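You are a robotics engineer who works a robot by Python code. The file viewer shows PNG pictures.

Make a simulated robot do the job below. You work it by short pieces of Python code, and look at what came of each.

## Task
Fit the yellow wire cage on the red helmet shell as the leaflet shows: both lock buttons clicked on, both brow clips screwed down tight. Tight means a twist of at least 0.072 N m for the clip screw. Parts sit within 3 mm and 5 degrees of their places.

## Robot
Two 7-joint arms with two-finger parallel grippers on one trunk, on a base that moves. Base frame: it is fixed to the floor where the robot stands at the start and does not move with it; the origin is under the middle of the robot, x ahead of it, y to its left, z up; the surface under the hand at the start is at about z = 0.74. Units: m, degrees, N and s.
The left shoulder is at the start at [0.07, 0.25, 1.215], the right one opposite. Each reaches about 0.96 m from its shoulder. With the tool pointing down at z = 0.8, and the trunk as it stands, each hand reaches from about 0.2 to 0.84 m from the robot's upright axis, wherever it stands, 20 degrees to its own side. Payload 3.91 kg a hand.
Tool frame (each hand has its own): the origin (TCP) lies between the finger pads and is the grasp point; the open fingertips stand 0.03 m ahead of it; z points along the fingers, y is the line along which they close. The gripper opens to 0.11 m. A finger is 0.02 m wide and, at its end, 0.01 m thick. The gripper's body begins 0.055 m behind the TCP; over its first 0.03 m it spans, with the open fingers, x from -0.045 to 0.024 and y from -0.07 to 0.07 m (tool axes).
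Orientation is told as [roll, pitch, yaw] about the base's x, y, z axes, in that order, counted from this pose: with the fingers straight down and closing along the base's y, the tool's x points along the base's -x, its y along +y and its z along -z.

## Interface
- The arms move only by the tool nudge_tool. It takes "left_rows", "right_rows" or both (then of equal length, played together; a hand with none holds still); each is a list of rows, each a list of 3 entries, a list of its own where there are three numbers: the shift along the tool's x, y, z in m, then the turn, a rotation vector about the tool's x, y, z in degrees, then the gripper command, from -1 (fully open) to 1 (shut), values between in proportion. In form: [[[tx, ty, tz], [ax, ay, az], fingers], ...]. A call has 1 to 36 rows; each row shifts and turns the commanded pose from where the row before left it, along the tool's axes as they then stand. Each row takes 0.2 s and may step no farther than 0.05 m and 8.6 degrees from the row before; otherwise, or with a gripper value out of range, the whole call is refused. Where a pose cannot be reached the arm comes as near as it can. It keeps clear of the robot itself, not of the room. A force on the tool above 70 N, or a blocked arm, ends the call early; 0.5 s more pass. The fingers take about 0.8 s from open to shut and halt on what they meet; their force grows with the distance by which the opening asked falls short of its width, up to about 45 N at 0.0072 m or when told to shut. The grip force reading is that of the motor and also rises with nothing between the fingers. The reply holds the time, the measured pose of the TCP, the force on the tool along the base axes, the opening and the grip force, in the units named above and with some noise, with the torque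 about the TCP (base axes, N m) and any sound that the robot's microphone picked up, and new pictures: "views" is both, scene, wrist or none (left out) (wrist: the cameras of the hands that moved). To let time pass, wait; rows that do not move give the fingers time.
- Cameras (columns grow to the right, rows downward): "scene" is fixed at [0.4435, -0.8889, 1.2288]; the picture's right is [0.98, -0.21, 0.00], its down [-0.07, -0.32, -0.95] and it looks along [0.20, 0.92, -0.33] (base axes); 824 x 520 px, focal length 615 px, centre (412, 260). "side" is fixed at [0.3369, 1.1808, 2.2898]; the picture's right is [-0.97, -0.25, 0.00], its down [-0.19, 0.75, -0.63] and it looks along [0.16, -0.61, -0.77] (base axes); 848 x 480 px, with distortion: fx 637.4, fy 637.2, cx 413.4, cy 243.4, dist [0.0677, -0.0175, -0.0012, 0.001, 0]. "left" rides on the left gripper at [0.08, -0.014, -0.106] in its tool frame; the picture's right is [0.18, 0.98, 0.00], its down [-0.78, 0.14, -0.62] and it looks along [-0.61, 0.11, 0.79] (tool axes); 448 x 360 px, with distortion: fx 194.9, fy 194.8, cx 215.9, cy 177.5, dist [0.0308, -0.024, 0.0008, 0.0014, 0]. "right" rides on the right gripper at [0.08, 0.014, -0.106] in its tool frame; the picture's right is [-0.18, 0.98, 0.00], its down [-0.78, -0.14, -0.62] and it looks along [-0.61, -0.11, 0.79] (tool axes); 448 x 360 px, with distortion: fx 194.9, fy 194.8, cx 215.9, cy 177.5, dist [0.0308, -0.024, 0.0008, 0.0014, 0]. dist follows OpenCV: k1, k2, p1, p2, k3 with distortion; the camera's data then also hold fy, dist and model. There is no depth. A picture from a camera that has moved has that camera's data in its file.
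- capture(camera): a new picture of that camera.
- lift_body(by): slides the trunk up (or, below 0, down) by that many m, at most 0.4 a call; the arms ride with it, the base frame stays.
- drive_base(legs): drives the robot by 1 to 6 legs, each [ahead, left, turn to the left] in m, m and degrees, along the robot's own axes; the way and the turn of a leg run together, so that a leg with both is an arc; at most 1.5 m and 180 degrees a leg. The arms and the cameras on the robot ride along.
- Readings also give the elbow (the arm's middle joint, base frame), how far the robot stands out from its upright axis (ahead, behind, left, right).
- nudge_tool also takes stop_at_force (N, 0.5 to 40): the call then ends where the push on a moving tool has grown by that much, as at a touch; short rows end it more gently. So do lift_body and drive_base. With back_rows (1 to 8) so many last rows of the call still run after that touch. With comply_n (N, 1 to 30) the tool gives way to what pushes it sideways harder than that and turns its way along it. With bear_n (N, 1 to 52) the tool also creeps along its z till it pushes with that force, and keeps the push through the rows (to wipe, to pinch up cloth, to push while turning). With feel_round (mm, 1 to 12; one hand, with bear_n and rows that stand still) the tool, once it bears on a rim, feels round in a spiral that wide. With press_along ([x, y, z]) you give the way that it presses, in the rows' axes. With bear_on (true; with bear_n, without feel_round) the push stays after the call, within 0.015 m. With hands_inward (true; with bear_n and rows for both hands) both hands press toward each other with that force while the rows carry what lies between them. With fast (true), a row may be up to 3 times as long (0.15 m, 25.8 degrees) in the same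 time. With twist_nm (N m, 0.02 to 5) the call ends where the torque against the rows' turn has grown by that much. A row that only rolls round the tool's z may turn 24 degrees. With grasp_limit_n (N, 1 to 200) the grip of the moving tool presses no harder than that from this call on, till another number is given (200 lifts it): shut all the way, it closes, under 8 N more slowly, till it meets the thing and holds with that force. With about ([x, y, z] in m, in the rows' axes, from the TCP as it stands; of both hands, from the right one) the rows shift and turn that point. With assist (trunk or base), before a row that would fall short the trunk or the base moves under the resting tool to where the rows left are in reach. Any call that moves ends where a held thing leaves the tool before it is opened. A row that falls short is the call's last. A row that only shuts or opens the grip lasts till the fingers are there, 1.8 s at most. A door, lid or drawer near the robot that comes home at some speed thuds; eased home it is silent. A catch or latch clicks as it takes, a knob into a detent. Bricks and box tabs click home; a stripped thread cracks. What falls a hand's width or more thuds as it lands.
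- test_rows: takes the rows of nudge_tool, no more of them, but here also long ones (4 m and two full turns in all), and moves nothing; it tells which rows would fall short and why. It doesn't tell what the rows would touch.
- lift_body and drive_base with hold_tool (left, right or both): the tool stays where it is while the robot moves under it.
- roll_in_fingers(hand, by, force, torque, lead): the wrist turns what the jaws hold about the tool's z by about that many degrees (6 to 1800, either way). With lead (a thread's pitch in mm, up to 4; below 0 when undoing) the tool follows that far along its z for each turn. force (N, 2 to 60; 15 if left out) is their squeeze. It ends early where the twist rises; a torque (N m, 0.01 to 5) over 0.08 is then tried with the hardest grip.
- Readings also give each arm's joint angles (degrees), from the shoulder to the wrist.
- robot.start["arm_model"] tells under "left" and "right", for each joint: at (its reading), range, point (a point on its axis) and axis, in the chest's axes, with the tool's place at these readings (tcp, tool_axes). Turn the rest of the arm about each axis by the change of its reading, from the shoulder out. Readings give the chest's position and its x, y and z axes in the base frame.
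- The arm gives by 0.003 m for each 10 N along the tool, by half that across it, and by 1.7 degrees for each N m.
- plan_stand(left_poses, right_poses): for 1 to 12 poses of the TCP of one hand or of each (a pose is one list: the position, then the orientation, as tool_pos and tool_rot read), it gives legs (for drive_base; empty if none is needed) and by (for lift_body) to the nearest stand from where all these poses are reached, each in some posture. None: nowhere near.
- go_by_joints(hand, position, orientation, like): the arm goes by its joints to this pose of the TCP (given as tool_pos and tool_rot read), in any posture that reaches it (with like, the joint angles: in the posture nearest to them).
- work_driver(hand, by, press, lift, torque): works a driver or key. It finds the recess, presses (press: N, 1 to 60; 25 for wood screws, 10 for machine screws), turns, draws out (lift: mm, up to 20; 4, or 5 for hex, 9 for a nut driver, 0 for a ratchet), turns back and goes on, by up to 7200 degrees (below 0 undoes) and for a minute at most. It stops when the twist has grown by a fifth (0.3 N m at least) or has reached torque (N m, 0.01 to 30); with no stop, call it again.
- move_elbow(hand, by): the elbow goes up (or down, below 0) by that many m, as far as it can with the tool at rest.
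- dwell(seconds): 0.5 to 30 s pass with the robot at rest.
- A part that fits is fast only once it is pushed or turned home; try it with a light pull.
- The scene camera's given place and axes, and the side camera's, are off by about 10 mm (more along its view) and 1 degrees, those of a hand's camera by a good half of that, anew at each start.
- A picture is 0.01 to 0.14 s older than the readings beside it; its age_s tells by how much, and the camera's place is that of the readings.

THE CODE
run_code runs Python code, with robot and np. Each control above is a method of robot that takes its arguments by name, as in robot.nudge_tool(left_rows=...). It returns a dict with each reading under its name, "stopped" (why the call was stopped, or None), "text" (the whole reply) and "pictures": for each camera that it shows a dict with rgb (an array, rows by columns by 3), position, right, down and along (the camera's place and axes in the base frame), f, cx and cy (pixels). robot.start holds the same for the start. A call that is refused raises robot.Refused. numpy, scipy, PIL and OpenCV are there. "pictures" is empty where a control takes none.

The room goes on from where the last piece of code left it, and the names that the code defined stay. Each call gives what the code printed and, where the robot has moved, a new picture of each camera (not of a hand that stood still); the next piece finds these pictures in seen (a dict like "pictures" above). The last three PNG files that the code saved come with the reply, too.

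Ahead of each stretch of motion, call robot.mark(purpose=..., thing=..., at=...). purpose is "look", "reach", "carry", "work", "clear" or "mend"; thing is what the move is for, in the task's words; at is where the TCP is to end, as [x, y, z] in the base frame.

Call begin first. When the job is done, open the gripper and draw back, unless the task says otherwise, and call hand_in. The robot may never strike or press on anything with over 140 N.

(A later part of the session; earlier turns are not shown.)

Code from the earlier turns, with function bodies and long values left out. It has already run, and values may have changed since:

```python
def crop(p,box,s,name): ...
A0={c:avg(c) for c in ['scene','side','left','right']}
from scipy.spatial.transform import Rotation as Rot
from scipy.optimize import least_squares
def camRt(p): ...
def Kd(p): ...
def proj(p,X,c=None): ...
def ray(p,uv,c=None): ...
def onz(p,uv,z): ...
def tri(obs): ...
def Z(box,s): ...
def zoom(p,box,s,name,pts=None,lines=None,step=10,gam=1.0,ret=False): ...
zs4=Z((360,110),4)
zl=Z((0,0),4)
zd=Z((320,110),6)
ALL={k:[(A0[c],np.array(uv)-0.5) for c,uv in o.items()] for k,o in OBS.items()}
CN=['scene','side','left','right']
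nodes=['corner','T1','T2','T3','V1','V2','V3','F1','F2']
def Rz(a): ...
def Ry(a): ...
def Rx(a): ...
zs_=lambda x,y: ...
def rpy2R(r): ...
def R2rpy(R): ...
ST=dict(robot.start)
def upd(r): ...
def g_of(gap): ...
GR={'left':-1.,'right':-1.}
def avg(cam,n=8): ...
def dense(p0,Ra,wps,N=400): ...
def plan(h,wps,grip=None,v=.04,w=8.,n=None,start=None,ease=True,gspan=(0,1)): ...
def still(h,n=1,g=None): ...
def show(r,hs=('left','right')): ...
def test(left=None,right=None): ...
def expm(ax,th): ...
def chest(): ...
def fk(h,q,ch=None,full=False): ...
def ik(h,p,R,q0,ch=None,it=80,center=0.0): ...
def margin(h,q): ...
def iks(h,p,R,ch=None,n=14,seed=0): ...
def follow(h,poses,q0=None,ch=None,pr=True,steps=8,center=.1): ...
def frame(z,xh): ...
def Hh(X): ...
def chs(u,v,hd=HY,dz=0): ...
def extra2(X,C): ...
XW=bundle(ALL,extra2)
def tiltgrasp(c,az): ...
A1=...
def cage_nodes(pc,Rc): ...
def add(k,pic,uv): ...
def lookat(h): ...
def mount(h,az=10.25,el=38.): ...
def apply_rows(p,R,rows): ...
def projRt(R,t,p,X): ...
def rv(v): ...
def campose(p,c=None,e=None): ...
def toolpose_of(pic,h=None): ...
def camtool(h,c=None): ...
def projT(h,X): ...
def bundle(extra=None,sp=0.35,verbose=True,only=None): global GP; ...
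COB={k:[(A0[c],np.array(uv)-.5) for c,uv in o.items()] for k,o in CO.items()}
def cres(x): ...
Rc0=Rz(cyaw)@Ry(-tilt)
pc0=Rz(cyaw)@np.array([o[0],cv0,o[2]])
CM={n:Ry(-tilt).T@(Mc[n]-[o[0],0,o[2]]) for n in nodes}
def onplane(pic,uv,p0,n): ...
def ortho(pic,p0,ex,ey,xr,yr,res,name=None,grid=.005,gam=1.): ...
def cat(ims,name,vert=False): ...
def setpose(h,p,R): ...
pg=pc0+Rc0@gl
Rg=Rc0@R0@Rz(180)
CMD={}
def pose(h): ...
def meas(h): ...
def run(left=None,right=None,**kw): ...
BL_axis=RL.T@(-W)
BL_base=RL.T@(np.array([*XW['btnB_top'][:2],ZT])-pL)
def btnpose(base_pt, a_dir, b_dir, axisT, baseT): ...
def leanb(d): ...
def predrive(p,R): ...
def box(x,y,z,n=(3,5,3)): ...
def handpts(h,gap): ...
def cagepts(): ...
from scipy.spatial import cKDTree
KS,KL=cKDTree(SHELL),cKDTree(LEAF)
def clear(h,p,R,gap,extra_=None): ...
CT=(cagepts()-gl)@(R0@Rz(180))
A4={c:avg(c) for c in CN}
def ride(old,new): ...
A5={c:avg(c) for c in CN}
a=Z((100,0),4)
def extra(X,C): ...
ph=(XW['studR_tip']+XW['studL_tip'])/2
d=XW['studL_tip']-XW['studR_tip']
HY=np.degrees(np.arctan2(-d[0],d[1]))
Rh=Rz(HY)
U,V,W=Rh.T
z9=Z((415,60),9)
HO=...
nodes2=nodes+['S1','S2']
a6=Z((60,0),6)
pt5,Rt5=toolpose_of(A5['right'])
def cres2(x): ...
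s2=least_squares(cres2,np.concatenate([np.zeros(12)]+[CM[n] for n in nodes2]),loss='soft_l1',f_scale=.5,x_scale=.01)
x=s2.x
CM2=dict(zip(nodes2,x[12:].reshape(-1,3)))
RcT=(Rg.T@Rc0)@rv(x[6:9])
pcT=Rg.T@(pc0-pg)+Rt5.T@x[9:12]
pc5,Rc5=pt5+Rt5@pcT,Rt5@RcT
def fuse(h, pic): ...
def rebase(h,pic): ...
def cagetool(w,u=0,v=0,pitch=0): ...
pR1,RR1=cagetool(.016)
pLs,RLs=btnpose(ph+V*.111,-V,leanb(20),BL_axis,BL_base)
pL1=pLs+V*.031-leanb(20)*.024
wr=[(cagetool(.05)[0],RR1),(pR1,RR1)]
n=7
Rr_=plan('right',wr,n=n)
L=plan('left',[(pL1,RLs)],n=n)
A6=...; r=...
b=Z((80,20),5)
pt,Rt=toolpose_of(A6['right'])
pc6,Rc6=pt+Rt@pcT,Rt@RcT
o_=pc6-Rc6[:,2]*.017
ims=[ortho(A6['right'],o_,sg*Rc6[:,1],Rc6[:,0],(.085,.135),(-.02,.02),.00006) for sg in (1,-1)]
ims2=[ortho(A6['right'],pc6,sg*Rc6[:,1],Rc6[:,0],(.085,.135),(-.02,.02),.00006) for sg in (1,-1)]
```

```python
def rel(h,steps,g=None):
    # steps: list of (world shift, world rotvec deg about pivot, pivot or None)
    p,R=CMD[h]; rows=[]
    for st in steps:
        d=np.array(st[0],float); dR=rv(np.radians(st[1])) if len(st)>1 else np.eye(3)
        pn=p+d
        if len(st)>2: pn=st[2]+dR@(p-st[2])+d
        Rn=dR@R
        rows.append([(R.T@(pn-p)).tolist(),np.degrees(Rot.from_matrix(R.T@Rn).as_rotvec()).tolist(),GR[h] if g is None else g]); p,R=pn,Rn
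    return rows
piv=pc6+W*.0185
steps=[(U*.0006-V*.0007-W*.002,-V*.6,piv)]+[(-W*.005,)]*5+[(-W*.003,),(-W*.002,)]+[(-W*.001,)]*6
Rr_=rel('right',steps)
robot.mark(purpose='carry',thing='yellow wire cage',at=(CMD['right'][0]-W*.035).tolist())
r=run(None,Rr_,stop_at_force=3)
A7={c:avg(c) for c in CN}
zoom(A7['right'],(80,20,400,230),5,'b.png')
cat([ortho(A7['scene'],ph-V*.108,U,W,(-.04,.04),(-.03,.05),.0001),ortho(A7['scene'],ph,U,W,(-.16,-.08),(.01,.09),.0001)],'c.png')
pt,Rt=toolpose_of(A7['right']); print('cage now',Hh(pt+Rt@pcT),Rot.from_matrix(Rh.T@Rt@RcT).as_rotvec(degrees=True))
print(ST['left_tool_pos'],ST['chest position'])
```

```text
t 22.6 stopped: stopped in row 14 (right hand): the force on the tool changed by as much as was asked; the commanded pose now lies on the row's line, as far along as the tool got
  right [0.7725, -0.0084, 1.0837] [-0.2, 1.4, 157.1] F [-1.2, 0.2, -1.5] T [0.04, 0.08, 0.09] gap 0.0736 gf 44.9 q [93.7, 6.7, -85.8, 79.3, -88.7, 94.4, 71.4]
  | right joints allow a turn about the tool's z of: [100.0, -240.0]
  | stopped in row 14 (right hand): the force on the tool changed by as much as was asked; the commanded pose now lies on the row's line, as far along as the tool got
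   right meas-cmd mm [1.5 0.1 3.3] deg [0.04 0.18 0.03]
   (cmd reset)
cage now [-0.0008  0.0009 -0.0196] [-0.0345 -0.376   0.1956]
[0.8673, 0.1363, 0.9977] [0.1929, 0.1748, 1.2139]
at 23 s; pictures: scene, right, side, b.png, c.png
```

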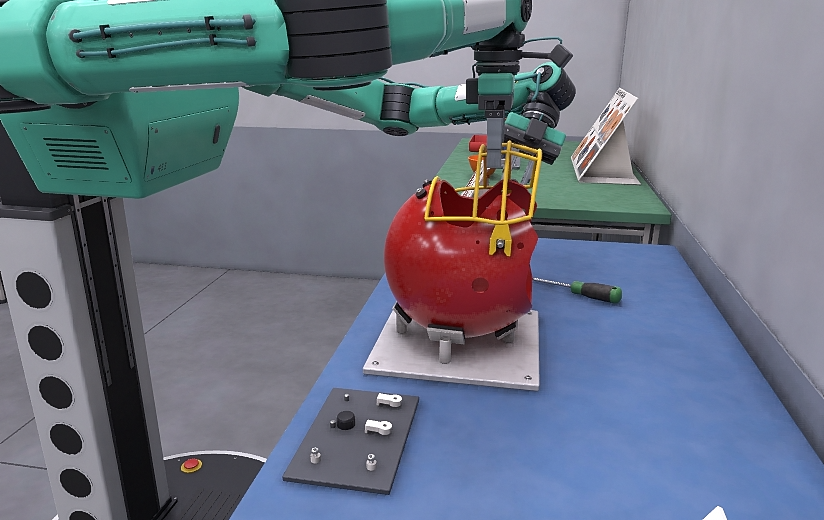

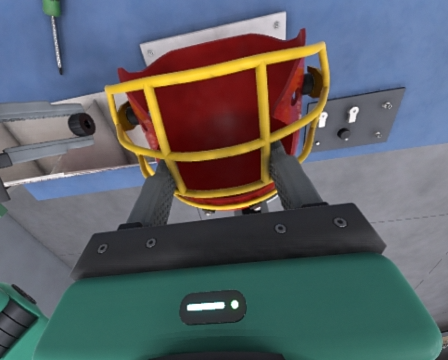

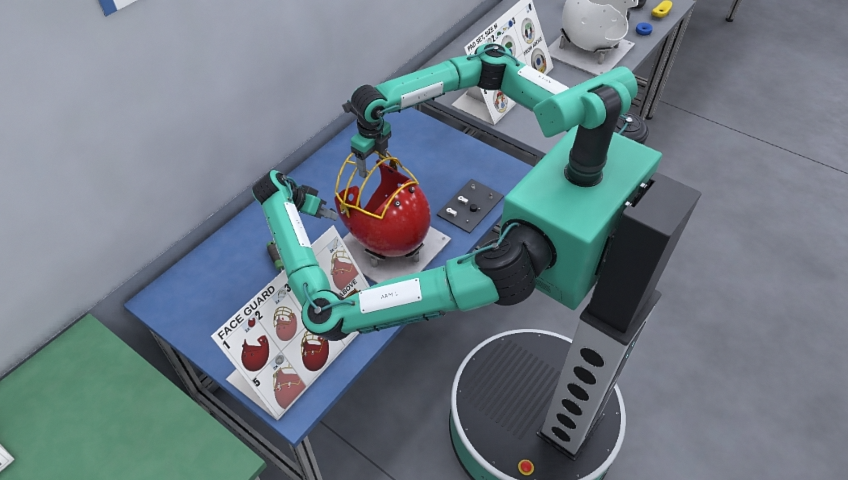

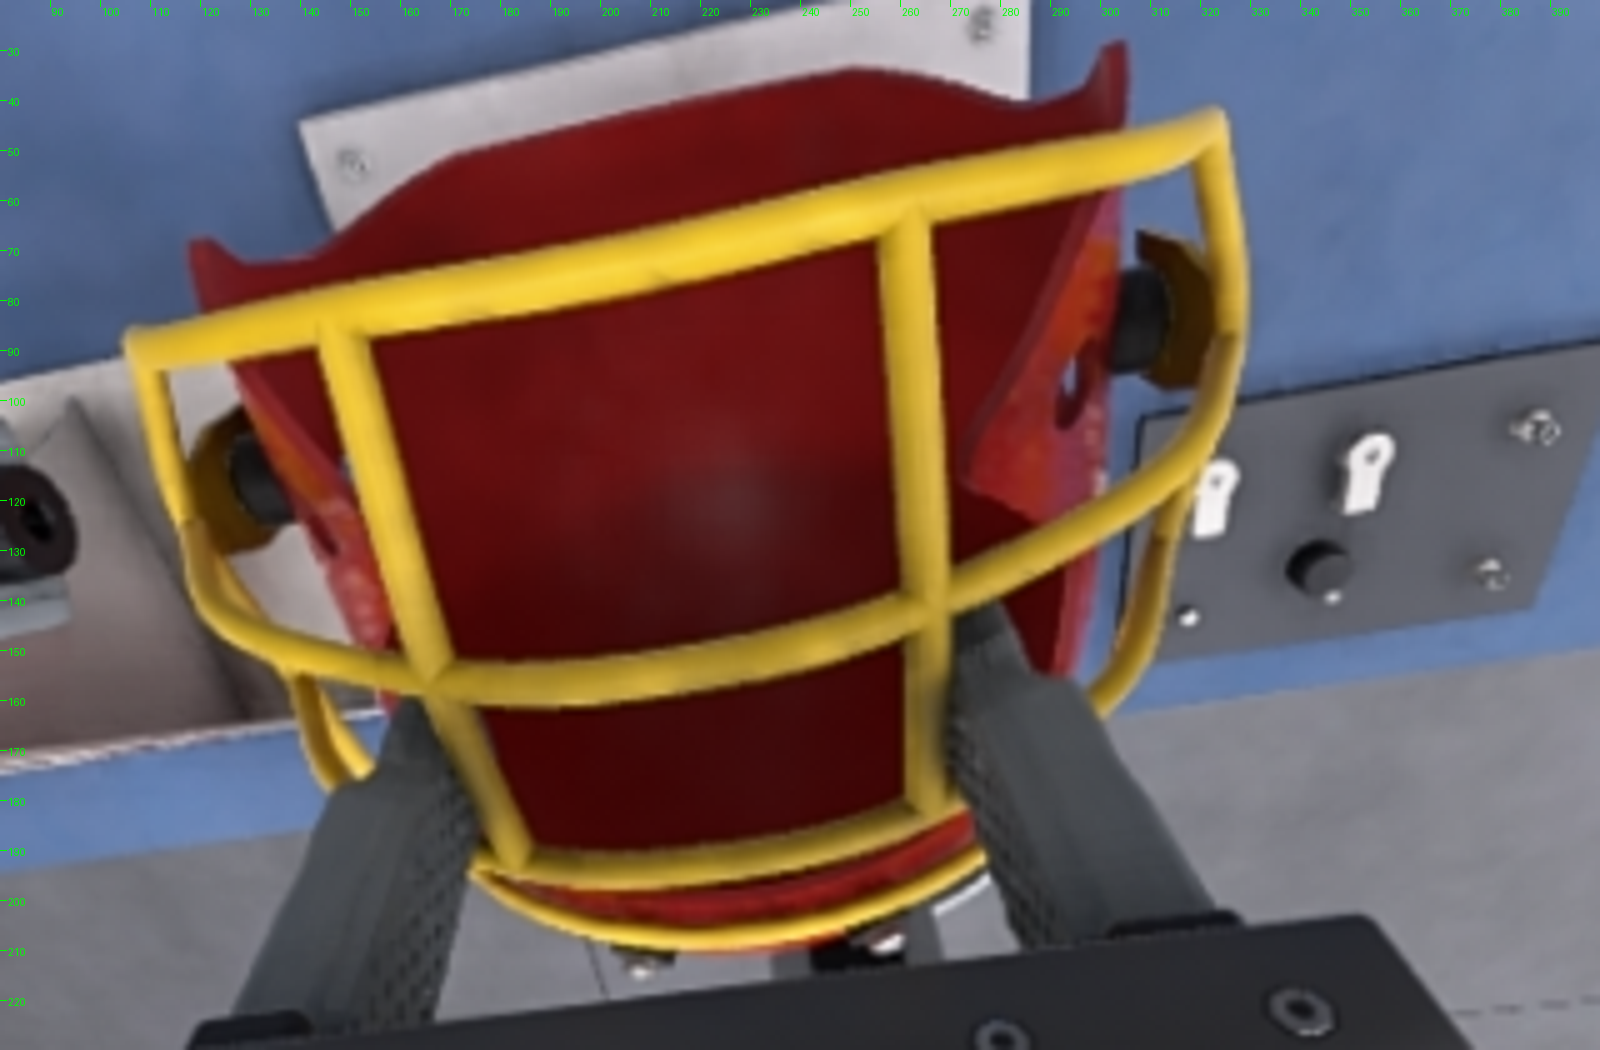

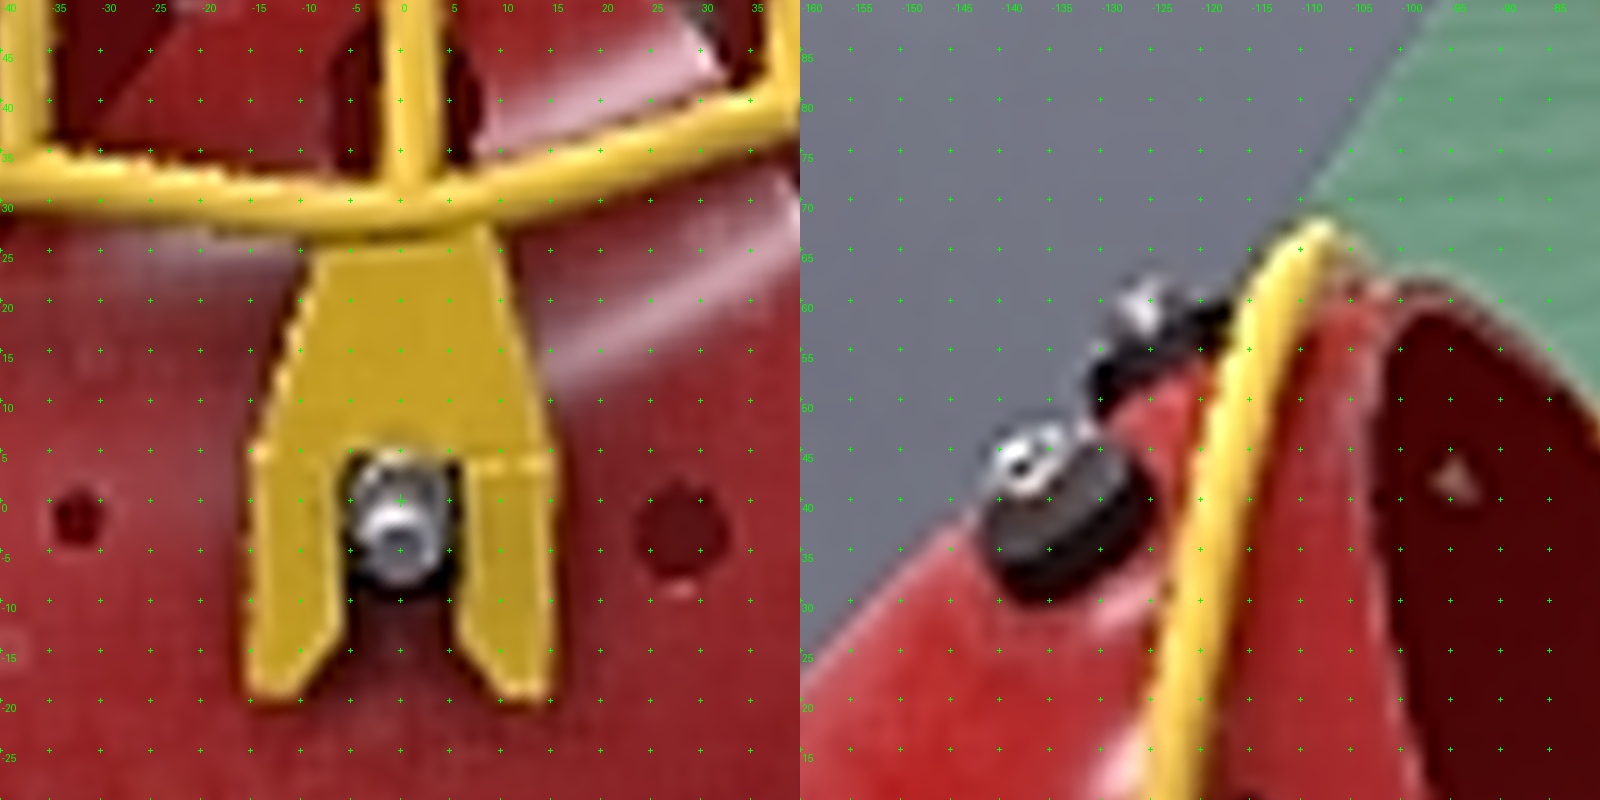

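```python
pt,Rt=toolpose_of(A6['left'])
btop=BL_base-BL_axis*.015
print(projT('left',np.array([btop,BL_base])))
pts=np.array([XW[k] for k in XW if k.startswith(('plate','pscrew','stud','post'))])
zoom(A7['left'],(80,0,350,220),5,'a.png',pts=proj(A7['left'],pts)+.5,gam=.8)
def circ(c,ax,r,n=40):
    R=frame(ax,[.3,.5,.8]); t=np.linspace(0,2*np.pi,n); return c+r*(np.outer(np.cos(t),R[:,0])+np.outer(np.sin(t),R[:,1]))
Lc=[circ(pt+Rt@BL_base,Rt@BL_axis,r_) for r_ in (.004,.012)]+[circ(pt+Rt@btop,Rt@BL_axis,.011)]
cat([zoom(A6['right'],(75,90,125,140),14,None,lines=[proj(A6['right'],c)+.5 for c in Lc],gam=.55),zoom(A7['right'],(60,100,110,150),14,None,lines=[proj(A7['right'],c)+.5 for c in Lc],gam=.55)],'b.png')
zoom(A7['left'],(190,135,245,190),16,'c.png',lines=[projT('left',circ(BL_base,BL_axis,.012)),projT('left',circ(btop,BL_axis,.011))],gam=.6)
```

```text
[[217.1018 161.4568]
 [214.3743 167.989 ]]
at 23 s; pictures: a.png, b.png, c.png
```

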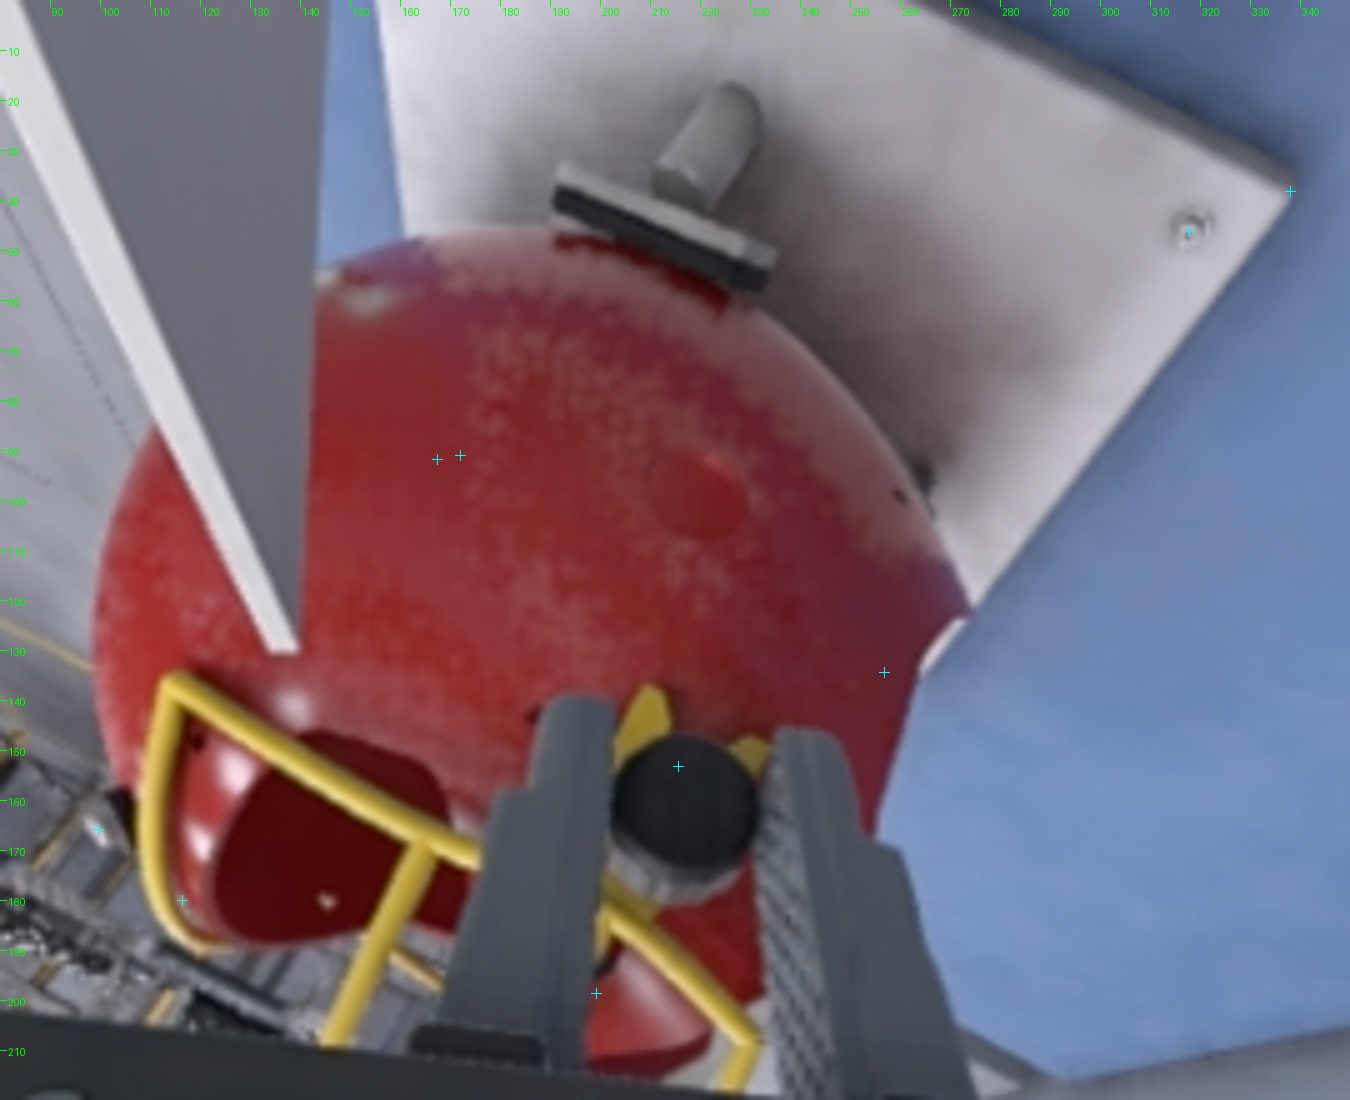

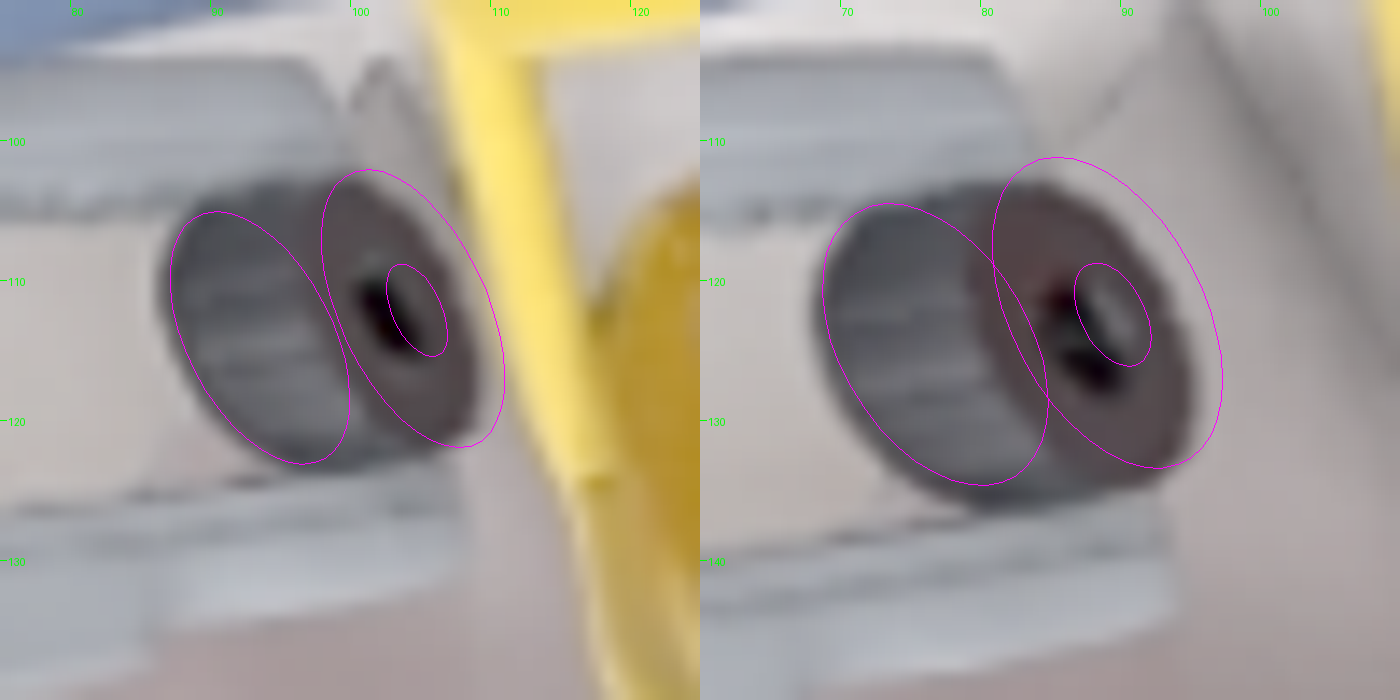

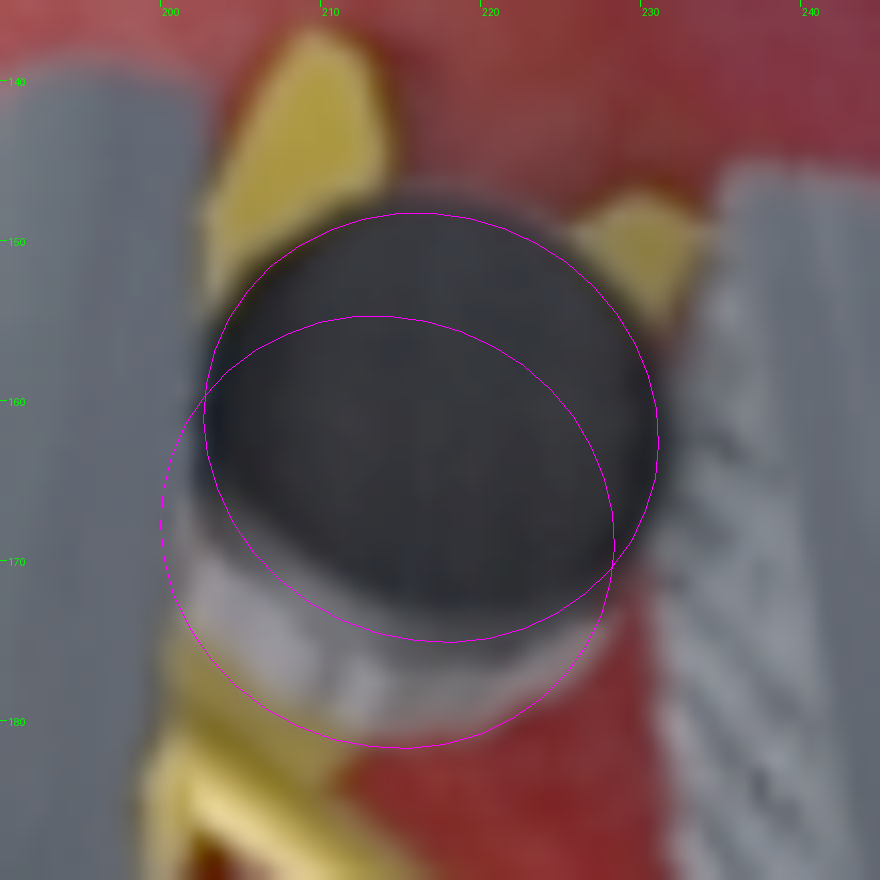

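```python
b=Z((80,20),5); a=Z((80,0),5)
for k,uv in dict(tray_far_right=(1146,418),tray_near_left=(1534,607),clipA_hole=(1372,455),clipB_hole=(1216,481),pinA=(1332,596),plate_bl=(299,122),pscrew_bl=(352,163),pscrew_br=(983,23),btnA_top=(1325,572)).items(): add(k,A7['right'],b(*uv))
add('plate_bl',A6['left'],a(1293,195)); add('postL',A6['left'],a(95,830))
add('Lhole',A6['right'],(103.0,112.9)); add('Lhole',A7['right'],(87.4,124.3)); add('Lhole',A6['left'],(214.6,167.0))
add('holeL2',A5['left'],Z((100,0),4)(227,467)); add('holeL2',A4['left'],Z((170,10),5)(488,887)); add('holeL2',A4['right'],Z((150,0),6)(149,52)); add('holeL2',A0['left'],zl(795,731)); add('holeL2',A0['side'],zd(369,617)); add('holeL2',A6['left'],a(195,738))
add('holeL1',A5['left'],Z((100,0),4)(449,441)); add('holeL1',A4['left'],Z((170,10),5)(713,907)); add('holeL1',A0['side'],zd(214,630)); add('holeL1',A6['left'],Z((130,40),7)(398,720))
add('holeL3',A5['left'],Z((100,0),4)(679,310)); add('holeL3',A6['left'],a(899,495))
bundle(extra,only=['stud','hole'])
ph=(XW['studR_tip']+XW['studL_tip'])/2
pt,Rt=toolpose_of(A6['left']); print('hole in tool',Rt.T@(XW['Lhole']-pt),BL_base,'hole in helmet',Hh(XW['Lhole']),Hh(pt+Rt@BL_base),'axis',Rh.T@Rt@BL_axis)
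print(Hh(XW['studL_tip']),pt,CMD['left'][0],ST['left_tool_pos'])
```

```text
scene [-0.92  0.26 -0.13] [ 4.7 -1.2 -8.3] sd [0.07 0.07 0.06] [1.1 1.1 1.2]
side [-0.57 -0.68 -0.06] [ 9.4 -1.1  4.3] sd [0.09 0.1  0.1 ] [3.4 3.2 3.6]
left [-0.04  0.07  0.13] [-1.3 -0.   2.2] sd [0.08 0.08 0.05] [0.2 0.3 0.6]
right [-0.4   0.23  0.15] [-3.2 -2.2 -5.9] sd [0.07 0.06 0.06] [0.2 0.4 0.6]
GP [ 0.0236  0.025   0.0456 -0.0645  0.0096  0.0008  0.0298]
 e left [0.03 0.02 0.02] [-0.7  0.8  0.5]
 e right [-0.02 -0.02 -0.12] [0.2 0.1 0.5]
 e left [ 0.05 -0.08 -0.06] [0.1 0.9 0.2]
 e right [-0.02 -0.02  0.2 ] [ 0.2 -0.5 -0.3]
 e right [ 0.01  0.09 -0.06] [-0.2  0.7 -0.5]
 e right [-0.09  0.04  0.09] [-0.3 -0.9  0.2]
 e right [-0.05  0.01 -0.08] [ 0.3 -0.5 -0.3]
 e left [ 0.01 -0.02  0.06] [ 0.   0.1 -0.2]
 e right [-0.03 -0.07 -0.03] [ 0.5 -0.8 -0.4]
 e left [-0.02 -0.03 -0.06] [-0.2  0.5  0.1]
 e left [0.07 0.03 0.08] [-0.  -0.2  0.1]
clipA_hole [ 0.5582 -0.2259  0.7585] [0.4 0.5 0.6] [ 0.1 -0.1 -0.2 -0.2 -0.1 -0.1 -0.1 -0.2  0.1  0.1 -0.1  0.1 -0.2  0.2 -0.2  0.1 -0.1 -0.1]
clipB_hole [ 0.5835 -0.1661  0.7584] [0.4 0.5 0.6] [ 0.1 -0.   0.1  0.1 -0.1 -0.  -0.1  0.   0.1  0.2 -0.1 -0.1 -0.2  0.2  0.1  0.5  0.  -0.2]
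studR_tip [ 0.7421 -0.1245  0.9602] [0.5 0.7 0.6] [-0.1  0.  -1.2  0.1  0.1 -0.  -0.7 -0. ]
studL_tip [0.8356 0.0952 0.9603] [0.5 0.6 0.6] [ 0.4  0.2 -0.   0.3  0.1  0.1 -0.   0.   0.4 -0.2]
Lhole [0.8513 0.1157 0.9837] [0.5 0.6 0.6] [ 0.1 -0.  -0.1 -0.2 -0.2 -0. ]
holeL2 [0.7208 0.092  0.9882] [0.4 0.5 0.6] [-0.3 -0.2 -0.1 -0.2  0.  -0.2  0.  -0.1 -0.   0.1  0.1  0.3]
holeL1 [0.797  0.0903 0.956 ] [0.5 0.7 0.7] [ 0.  -0.4  0.   0.   0.2 -0.   0.   0.3]
holeL3 [0.8346 0.0524 0.8379] [2.3 5.5 6.2] [-0.3 -0.1  0.2  0.1]
hole in tool [-0.0121 -0.0004  0.0279] [-0.0145 -0.0001  0.0297] hole in helmet [0.0063 0.1444 0.0235] [0.0066 0.1415 0.0232] axis [ 0.0016 -1.     -0.0051]
[-0.0001  0.1194  0.    ] [0.8668 0.1371 0.9987] [0.8684 0.1366 0.9978] [0.8673, 0.1363, 0.9977]
at 23 s; pictures: none, as the robot has not moved
```

```python
pt,Rt=toolpose_of(A6['left']); BLh=Rt.T@(XW['Lhole']-pt)
CMD['left']=(pt,Rt)
tgt=ph+V*.1225; pL2=pt+(tgt-XW['Lhole'])
L=plan('left',[(pt+(pL2-pt)*.5+V*.004,Rt),(pL2,Rt)],n=5)
robot.mark(purpose='carry',thing='left lock button',at=pL2.tolist())
r=run(L,None)
A8={c:avg(c) for c in CN}
pts=np.array([XW[k] for k in XW if k.startswith(('plate','pscrew','stud','post','holeL'))])
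zoom(A8['left'],(60,0,360,230),5,'a.png',pts=proj(A8['left'],pts)+.5,gam=.8)
zoom(A8['right'],(70,80,160,150),14,'b.png',gam=.6)
pt,Rt=toolpose_of(A8['left']); print(Hh(pt+Rt@BLh))
```

```text
t 24.0 stopped: None
  left [0.8528, 0.1193, 0.9765] [-24.1, -32.1, -99.5] F [-0.3, -0.4, 0.6] T [-0.02, 0.01, -0.01] gap 0.0241 gf 45.0 q [61.0, 40.5, -55.1, 79.7, -75.3, 94.6, 132.9]
  | left joints allow a turn about the tool's z of: [300.0, -40.0]
   left meas-cmd mm [ 0.4 -0.2  1.3] deg [-0.06  0.03 -0.13]
[-0.0008  0.1233  0.0016]
at 24 s; pictures: scene, left, side, a.png, b.png
```

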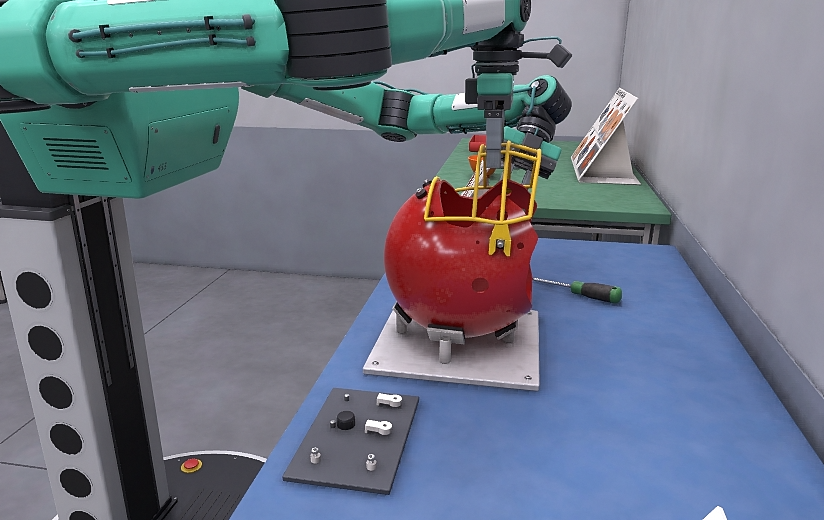

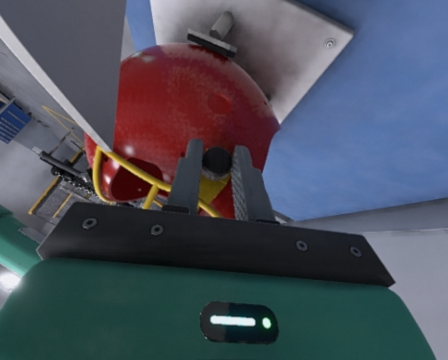

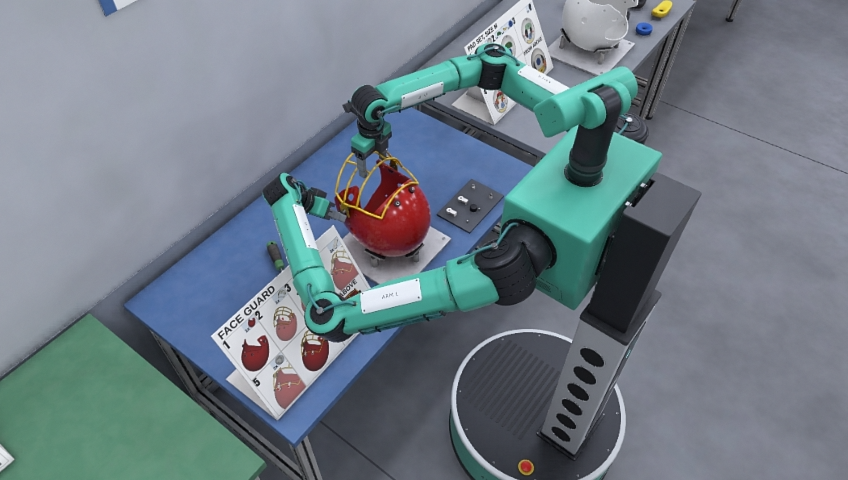

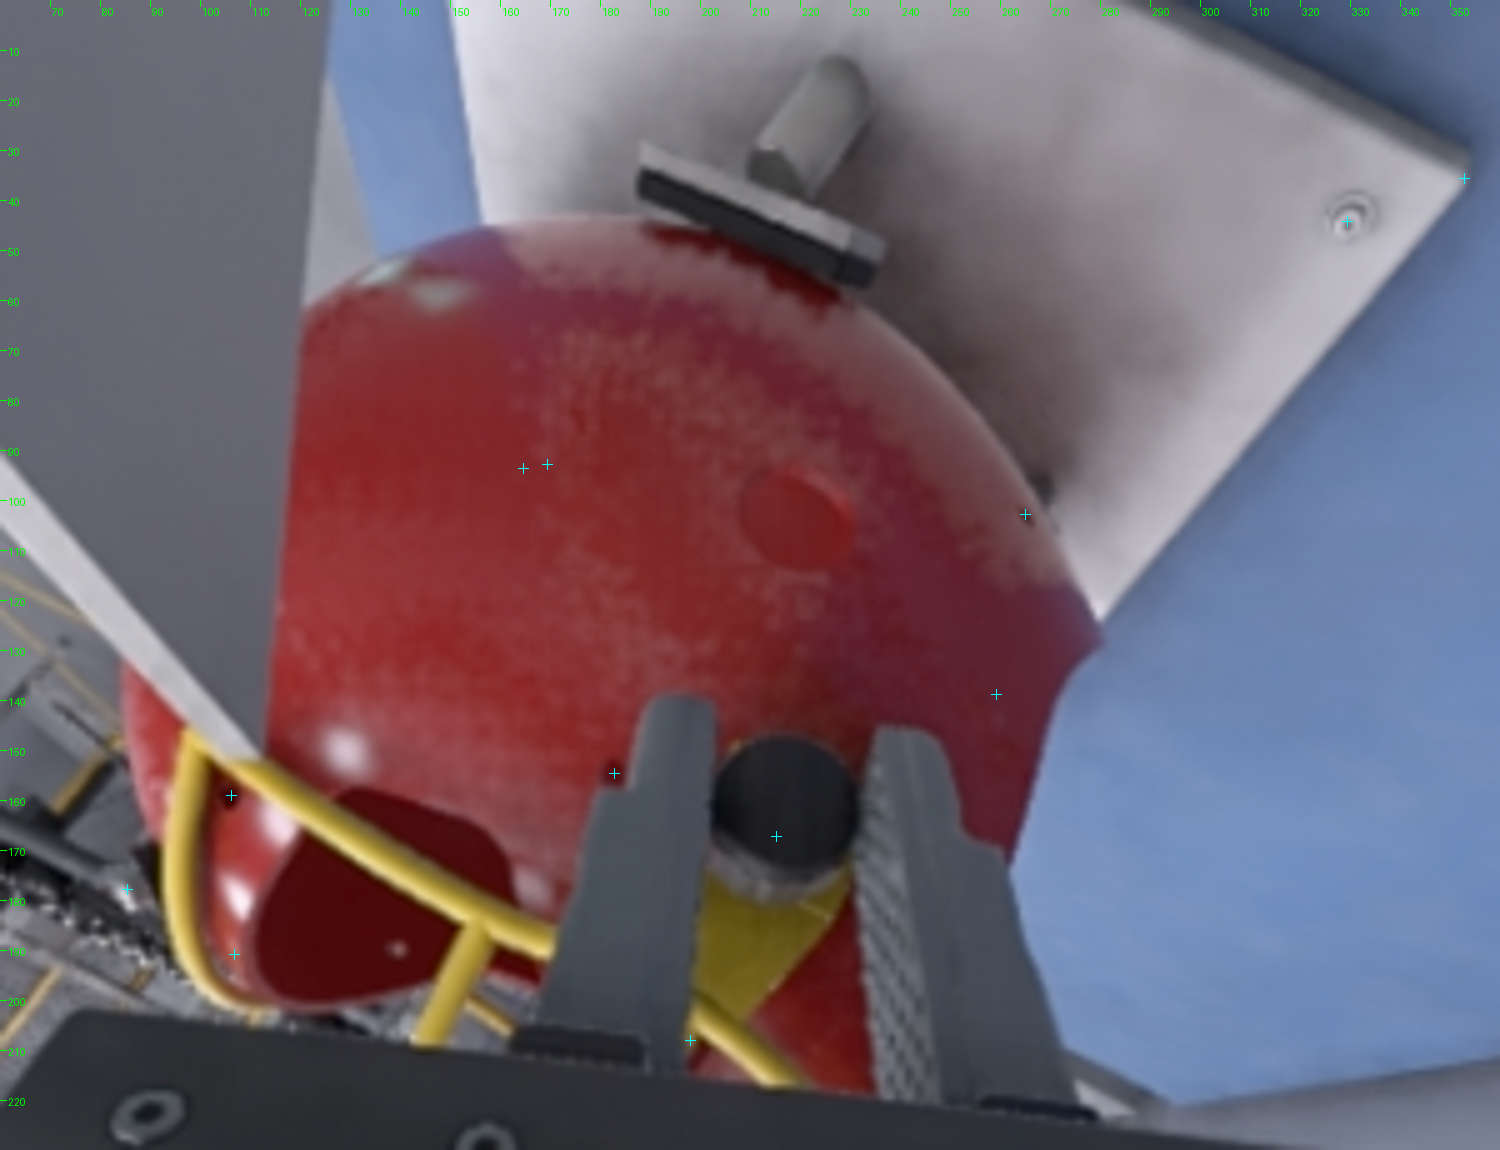

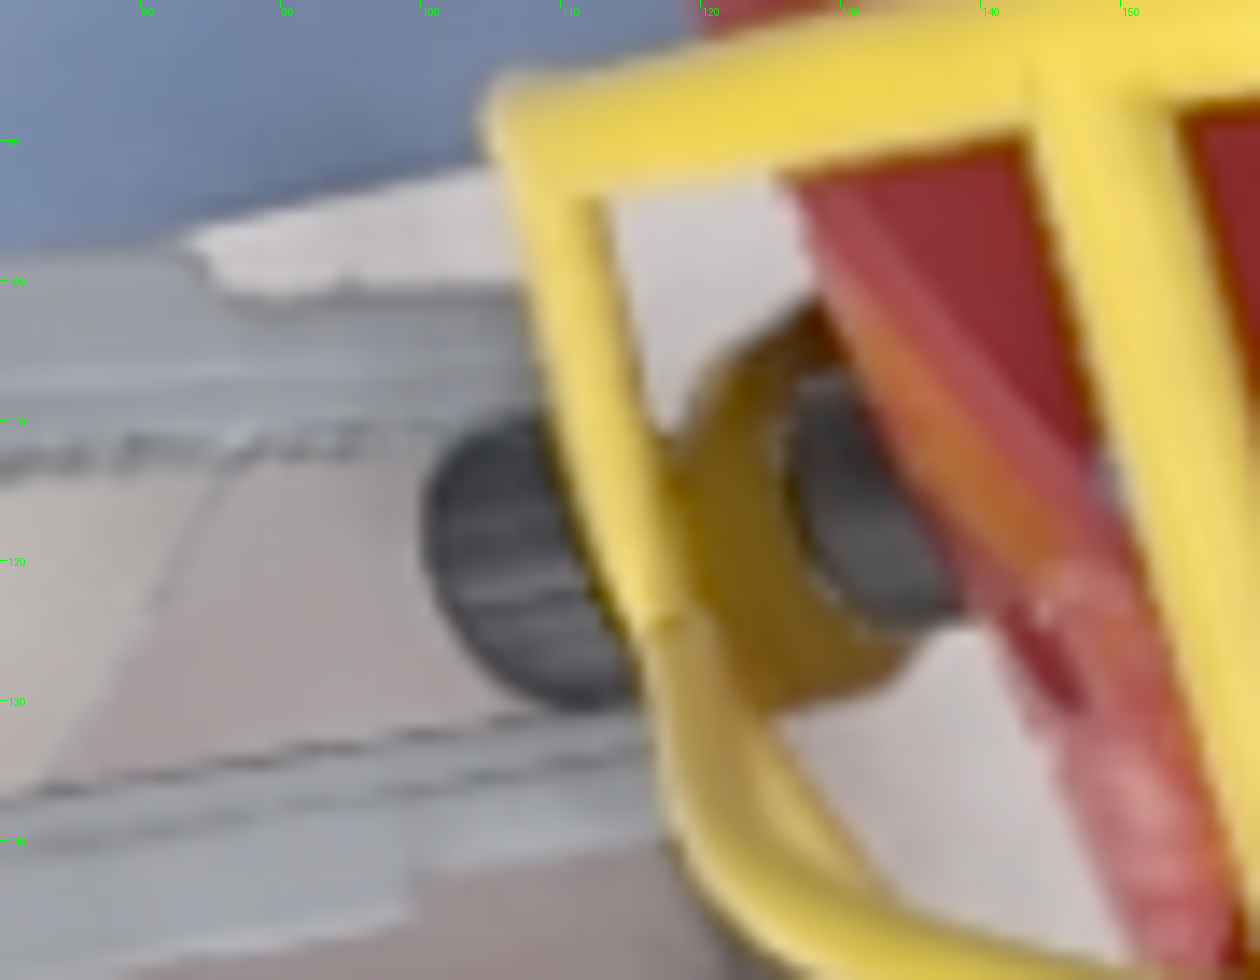

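```python
def locate(pic,obs,sp=.35,pr=True):
    X=np.array([XW[k] if isinstance(k,str) else k for k,_ in obs]); uv=np.array([u for _,u in obs])-.5
    def f(e):
        R,t=campose(pic,None,e); return np.concatenate([((projRt(R,t,pic,X)-uv)/sp).ravel(),e/np.array([.0017]*3+[.0009]*3)])
    s=least_squares(f,np.zeros(6),loss='soft_l1',f_scale=2,x_scale=.001); pic['e']=s.x
    if pr: print('e',np.degrees(s.x[:3]).round(2),(s.x[3:]*1e3).round(1),'res',(s.fun[:-6]*sp).round(1))
    return toolpose_of(pic)
a=Z((60,0),5)
pt,Rt=locate(A8['left'],[('holeL1',a(613,772)),('holeL2',a(230,796)),('pscrew_bl',a(1349,220)),('plate_bl',a(1468,178)),('holeL3',a(1028,518))])
hh=Hh(pt+Rt@BLh); print(hh)
CMD['left']=(pt,Rt)
```

```text
e [ 0.02  0.04 -0.01] [-0.2 -0.4 -0.3] res [ 0.2  0.3  0.  -0.   0.2  0.2 -0.1 -0.  -0.3 -0.7]
[-0.0009  0.1228  0.0014]
at 24 s; pictures: none, as the robot has not moved
```

```python
steps=[(-U*hh[0]-W*hh[2]-V*.0005,),(-V*.001,)]+[(-V*.0015,)]*10
L=rel('left',steps)
robot.mark(purpose='work',thing='left lock button',at=(pt-V*.013).tolist())
r=run(L,None,stop_at_force=14)
print(ST['right_force'],ST['right_tool_pos'])
A9={c:avg(c) for c in CN}
pt,Rt=toolpose_of(A9['left']); print(Hh(pt+Rt@BLh),Hh(meas('left')[0]+meas('left')[1]@BLh))
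zoom(A9['left'],(60,0,360,230),5,'a.png',pts=proj(A9['left'],pts)+.5,gam=.8)
zoom(A9['right'],(70,80,160,150),14,'b.png',gam=.6)
cat([ortho(A9['scene'],ph-V*.108,U,W,(-.04,.04),(-.03,.05),.0001),ortho(A9['scene'],ph,U,W,(-.16,-.08),(.01,.09),.0001)],'c.png')
```

```text
t 26.7 stopped: None
  left [0.849, 0.1058, 0.9756] [-24.1, -31.8, -99.9] F [1.5, 6.6, 3.9] T [0.06, 0.03, -0.24] gap 0.0241 gf 45.4 q [61.4, 39.0, -55.6, 79.5, -75.8, 94.2, 133.8]
  | left joints allow a turn about the tool's z of: [300.0, -40.0]
  | heard: snap
   left meas-cmd mm [2.9 1.2 0.3] deg [ 0.17 -0.03 -0.38]
[-1.7, -1.6, -0.9] [0.7703, -0.0078, 1.0831]
[0.0004 0.1089 0.0003] [0.002  0.1086 0.0003]
at 27 s; pictures: scene, left, side, a.png, b.png, c.png
```

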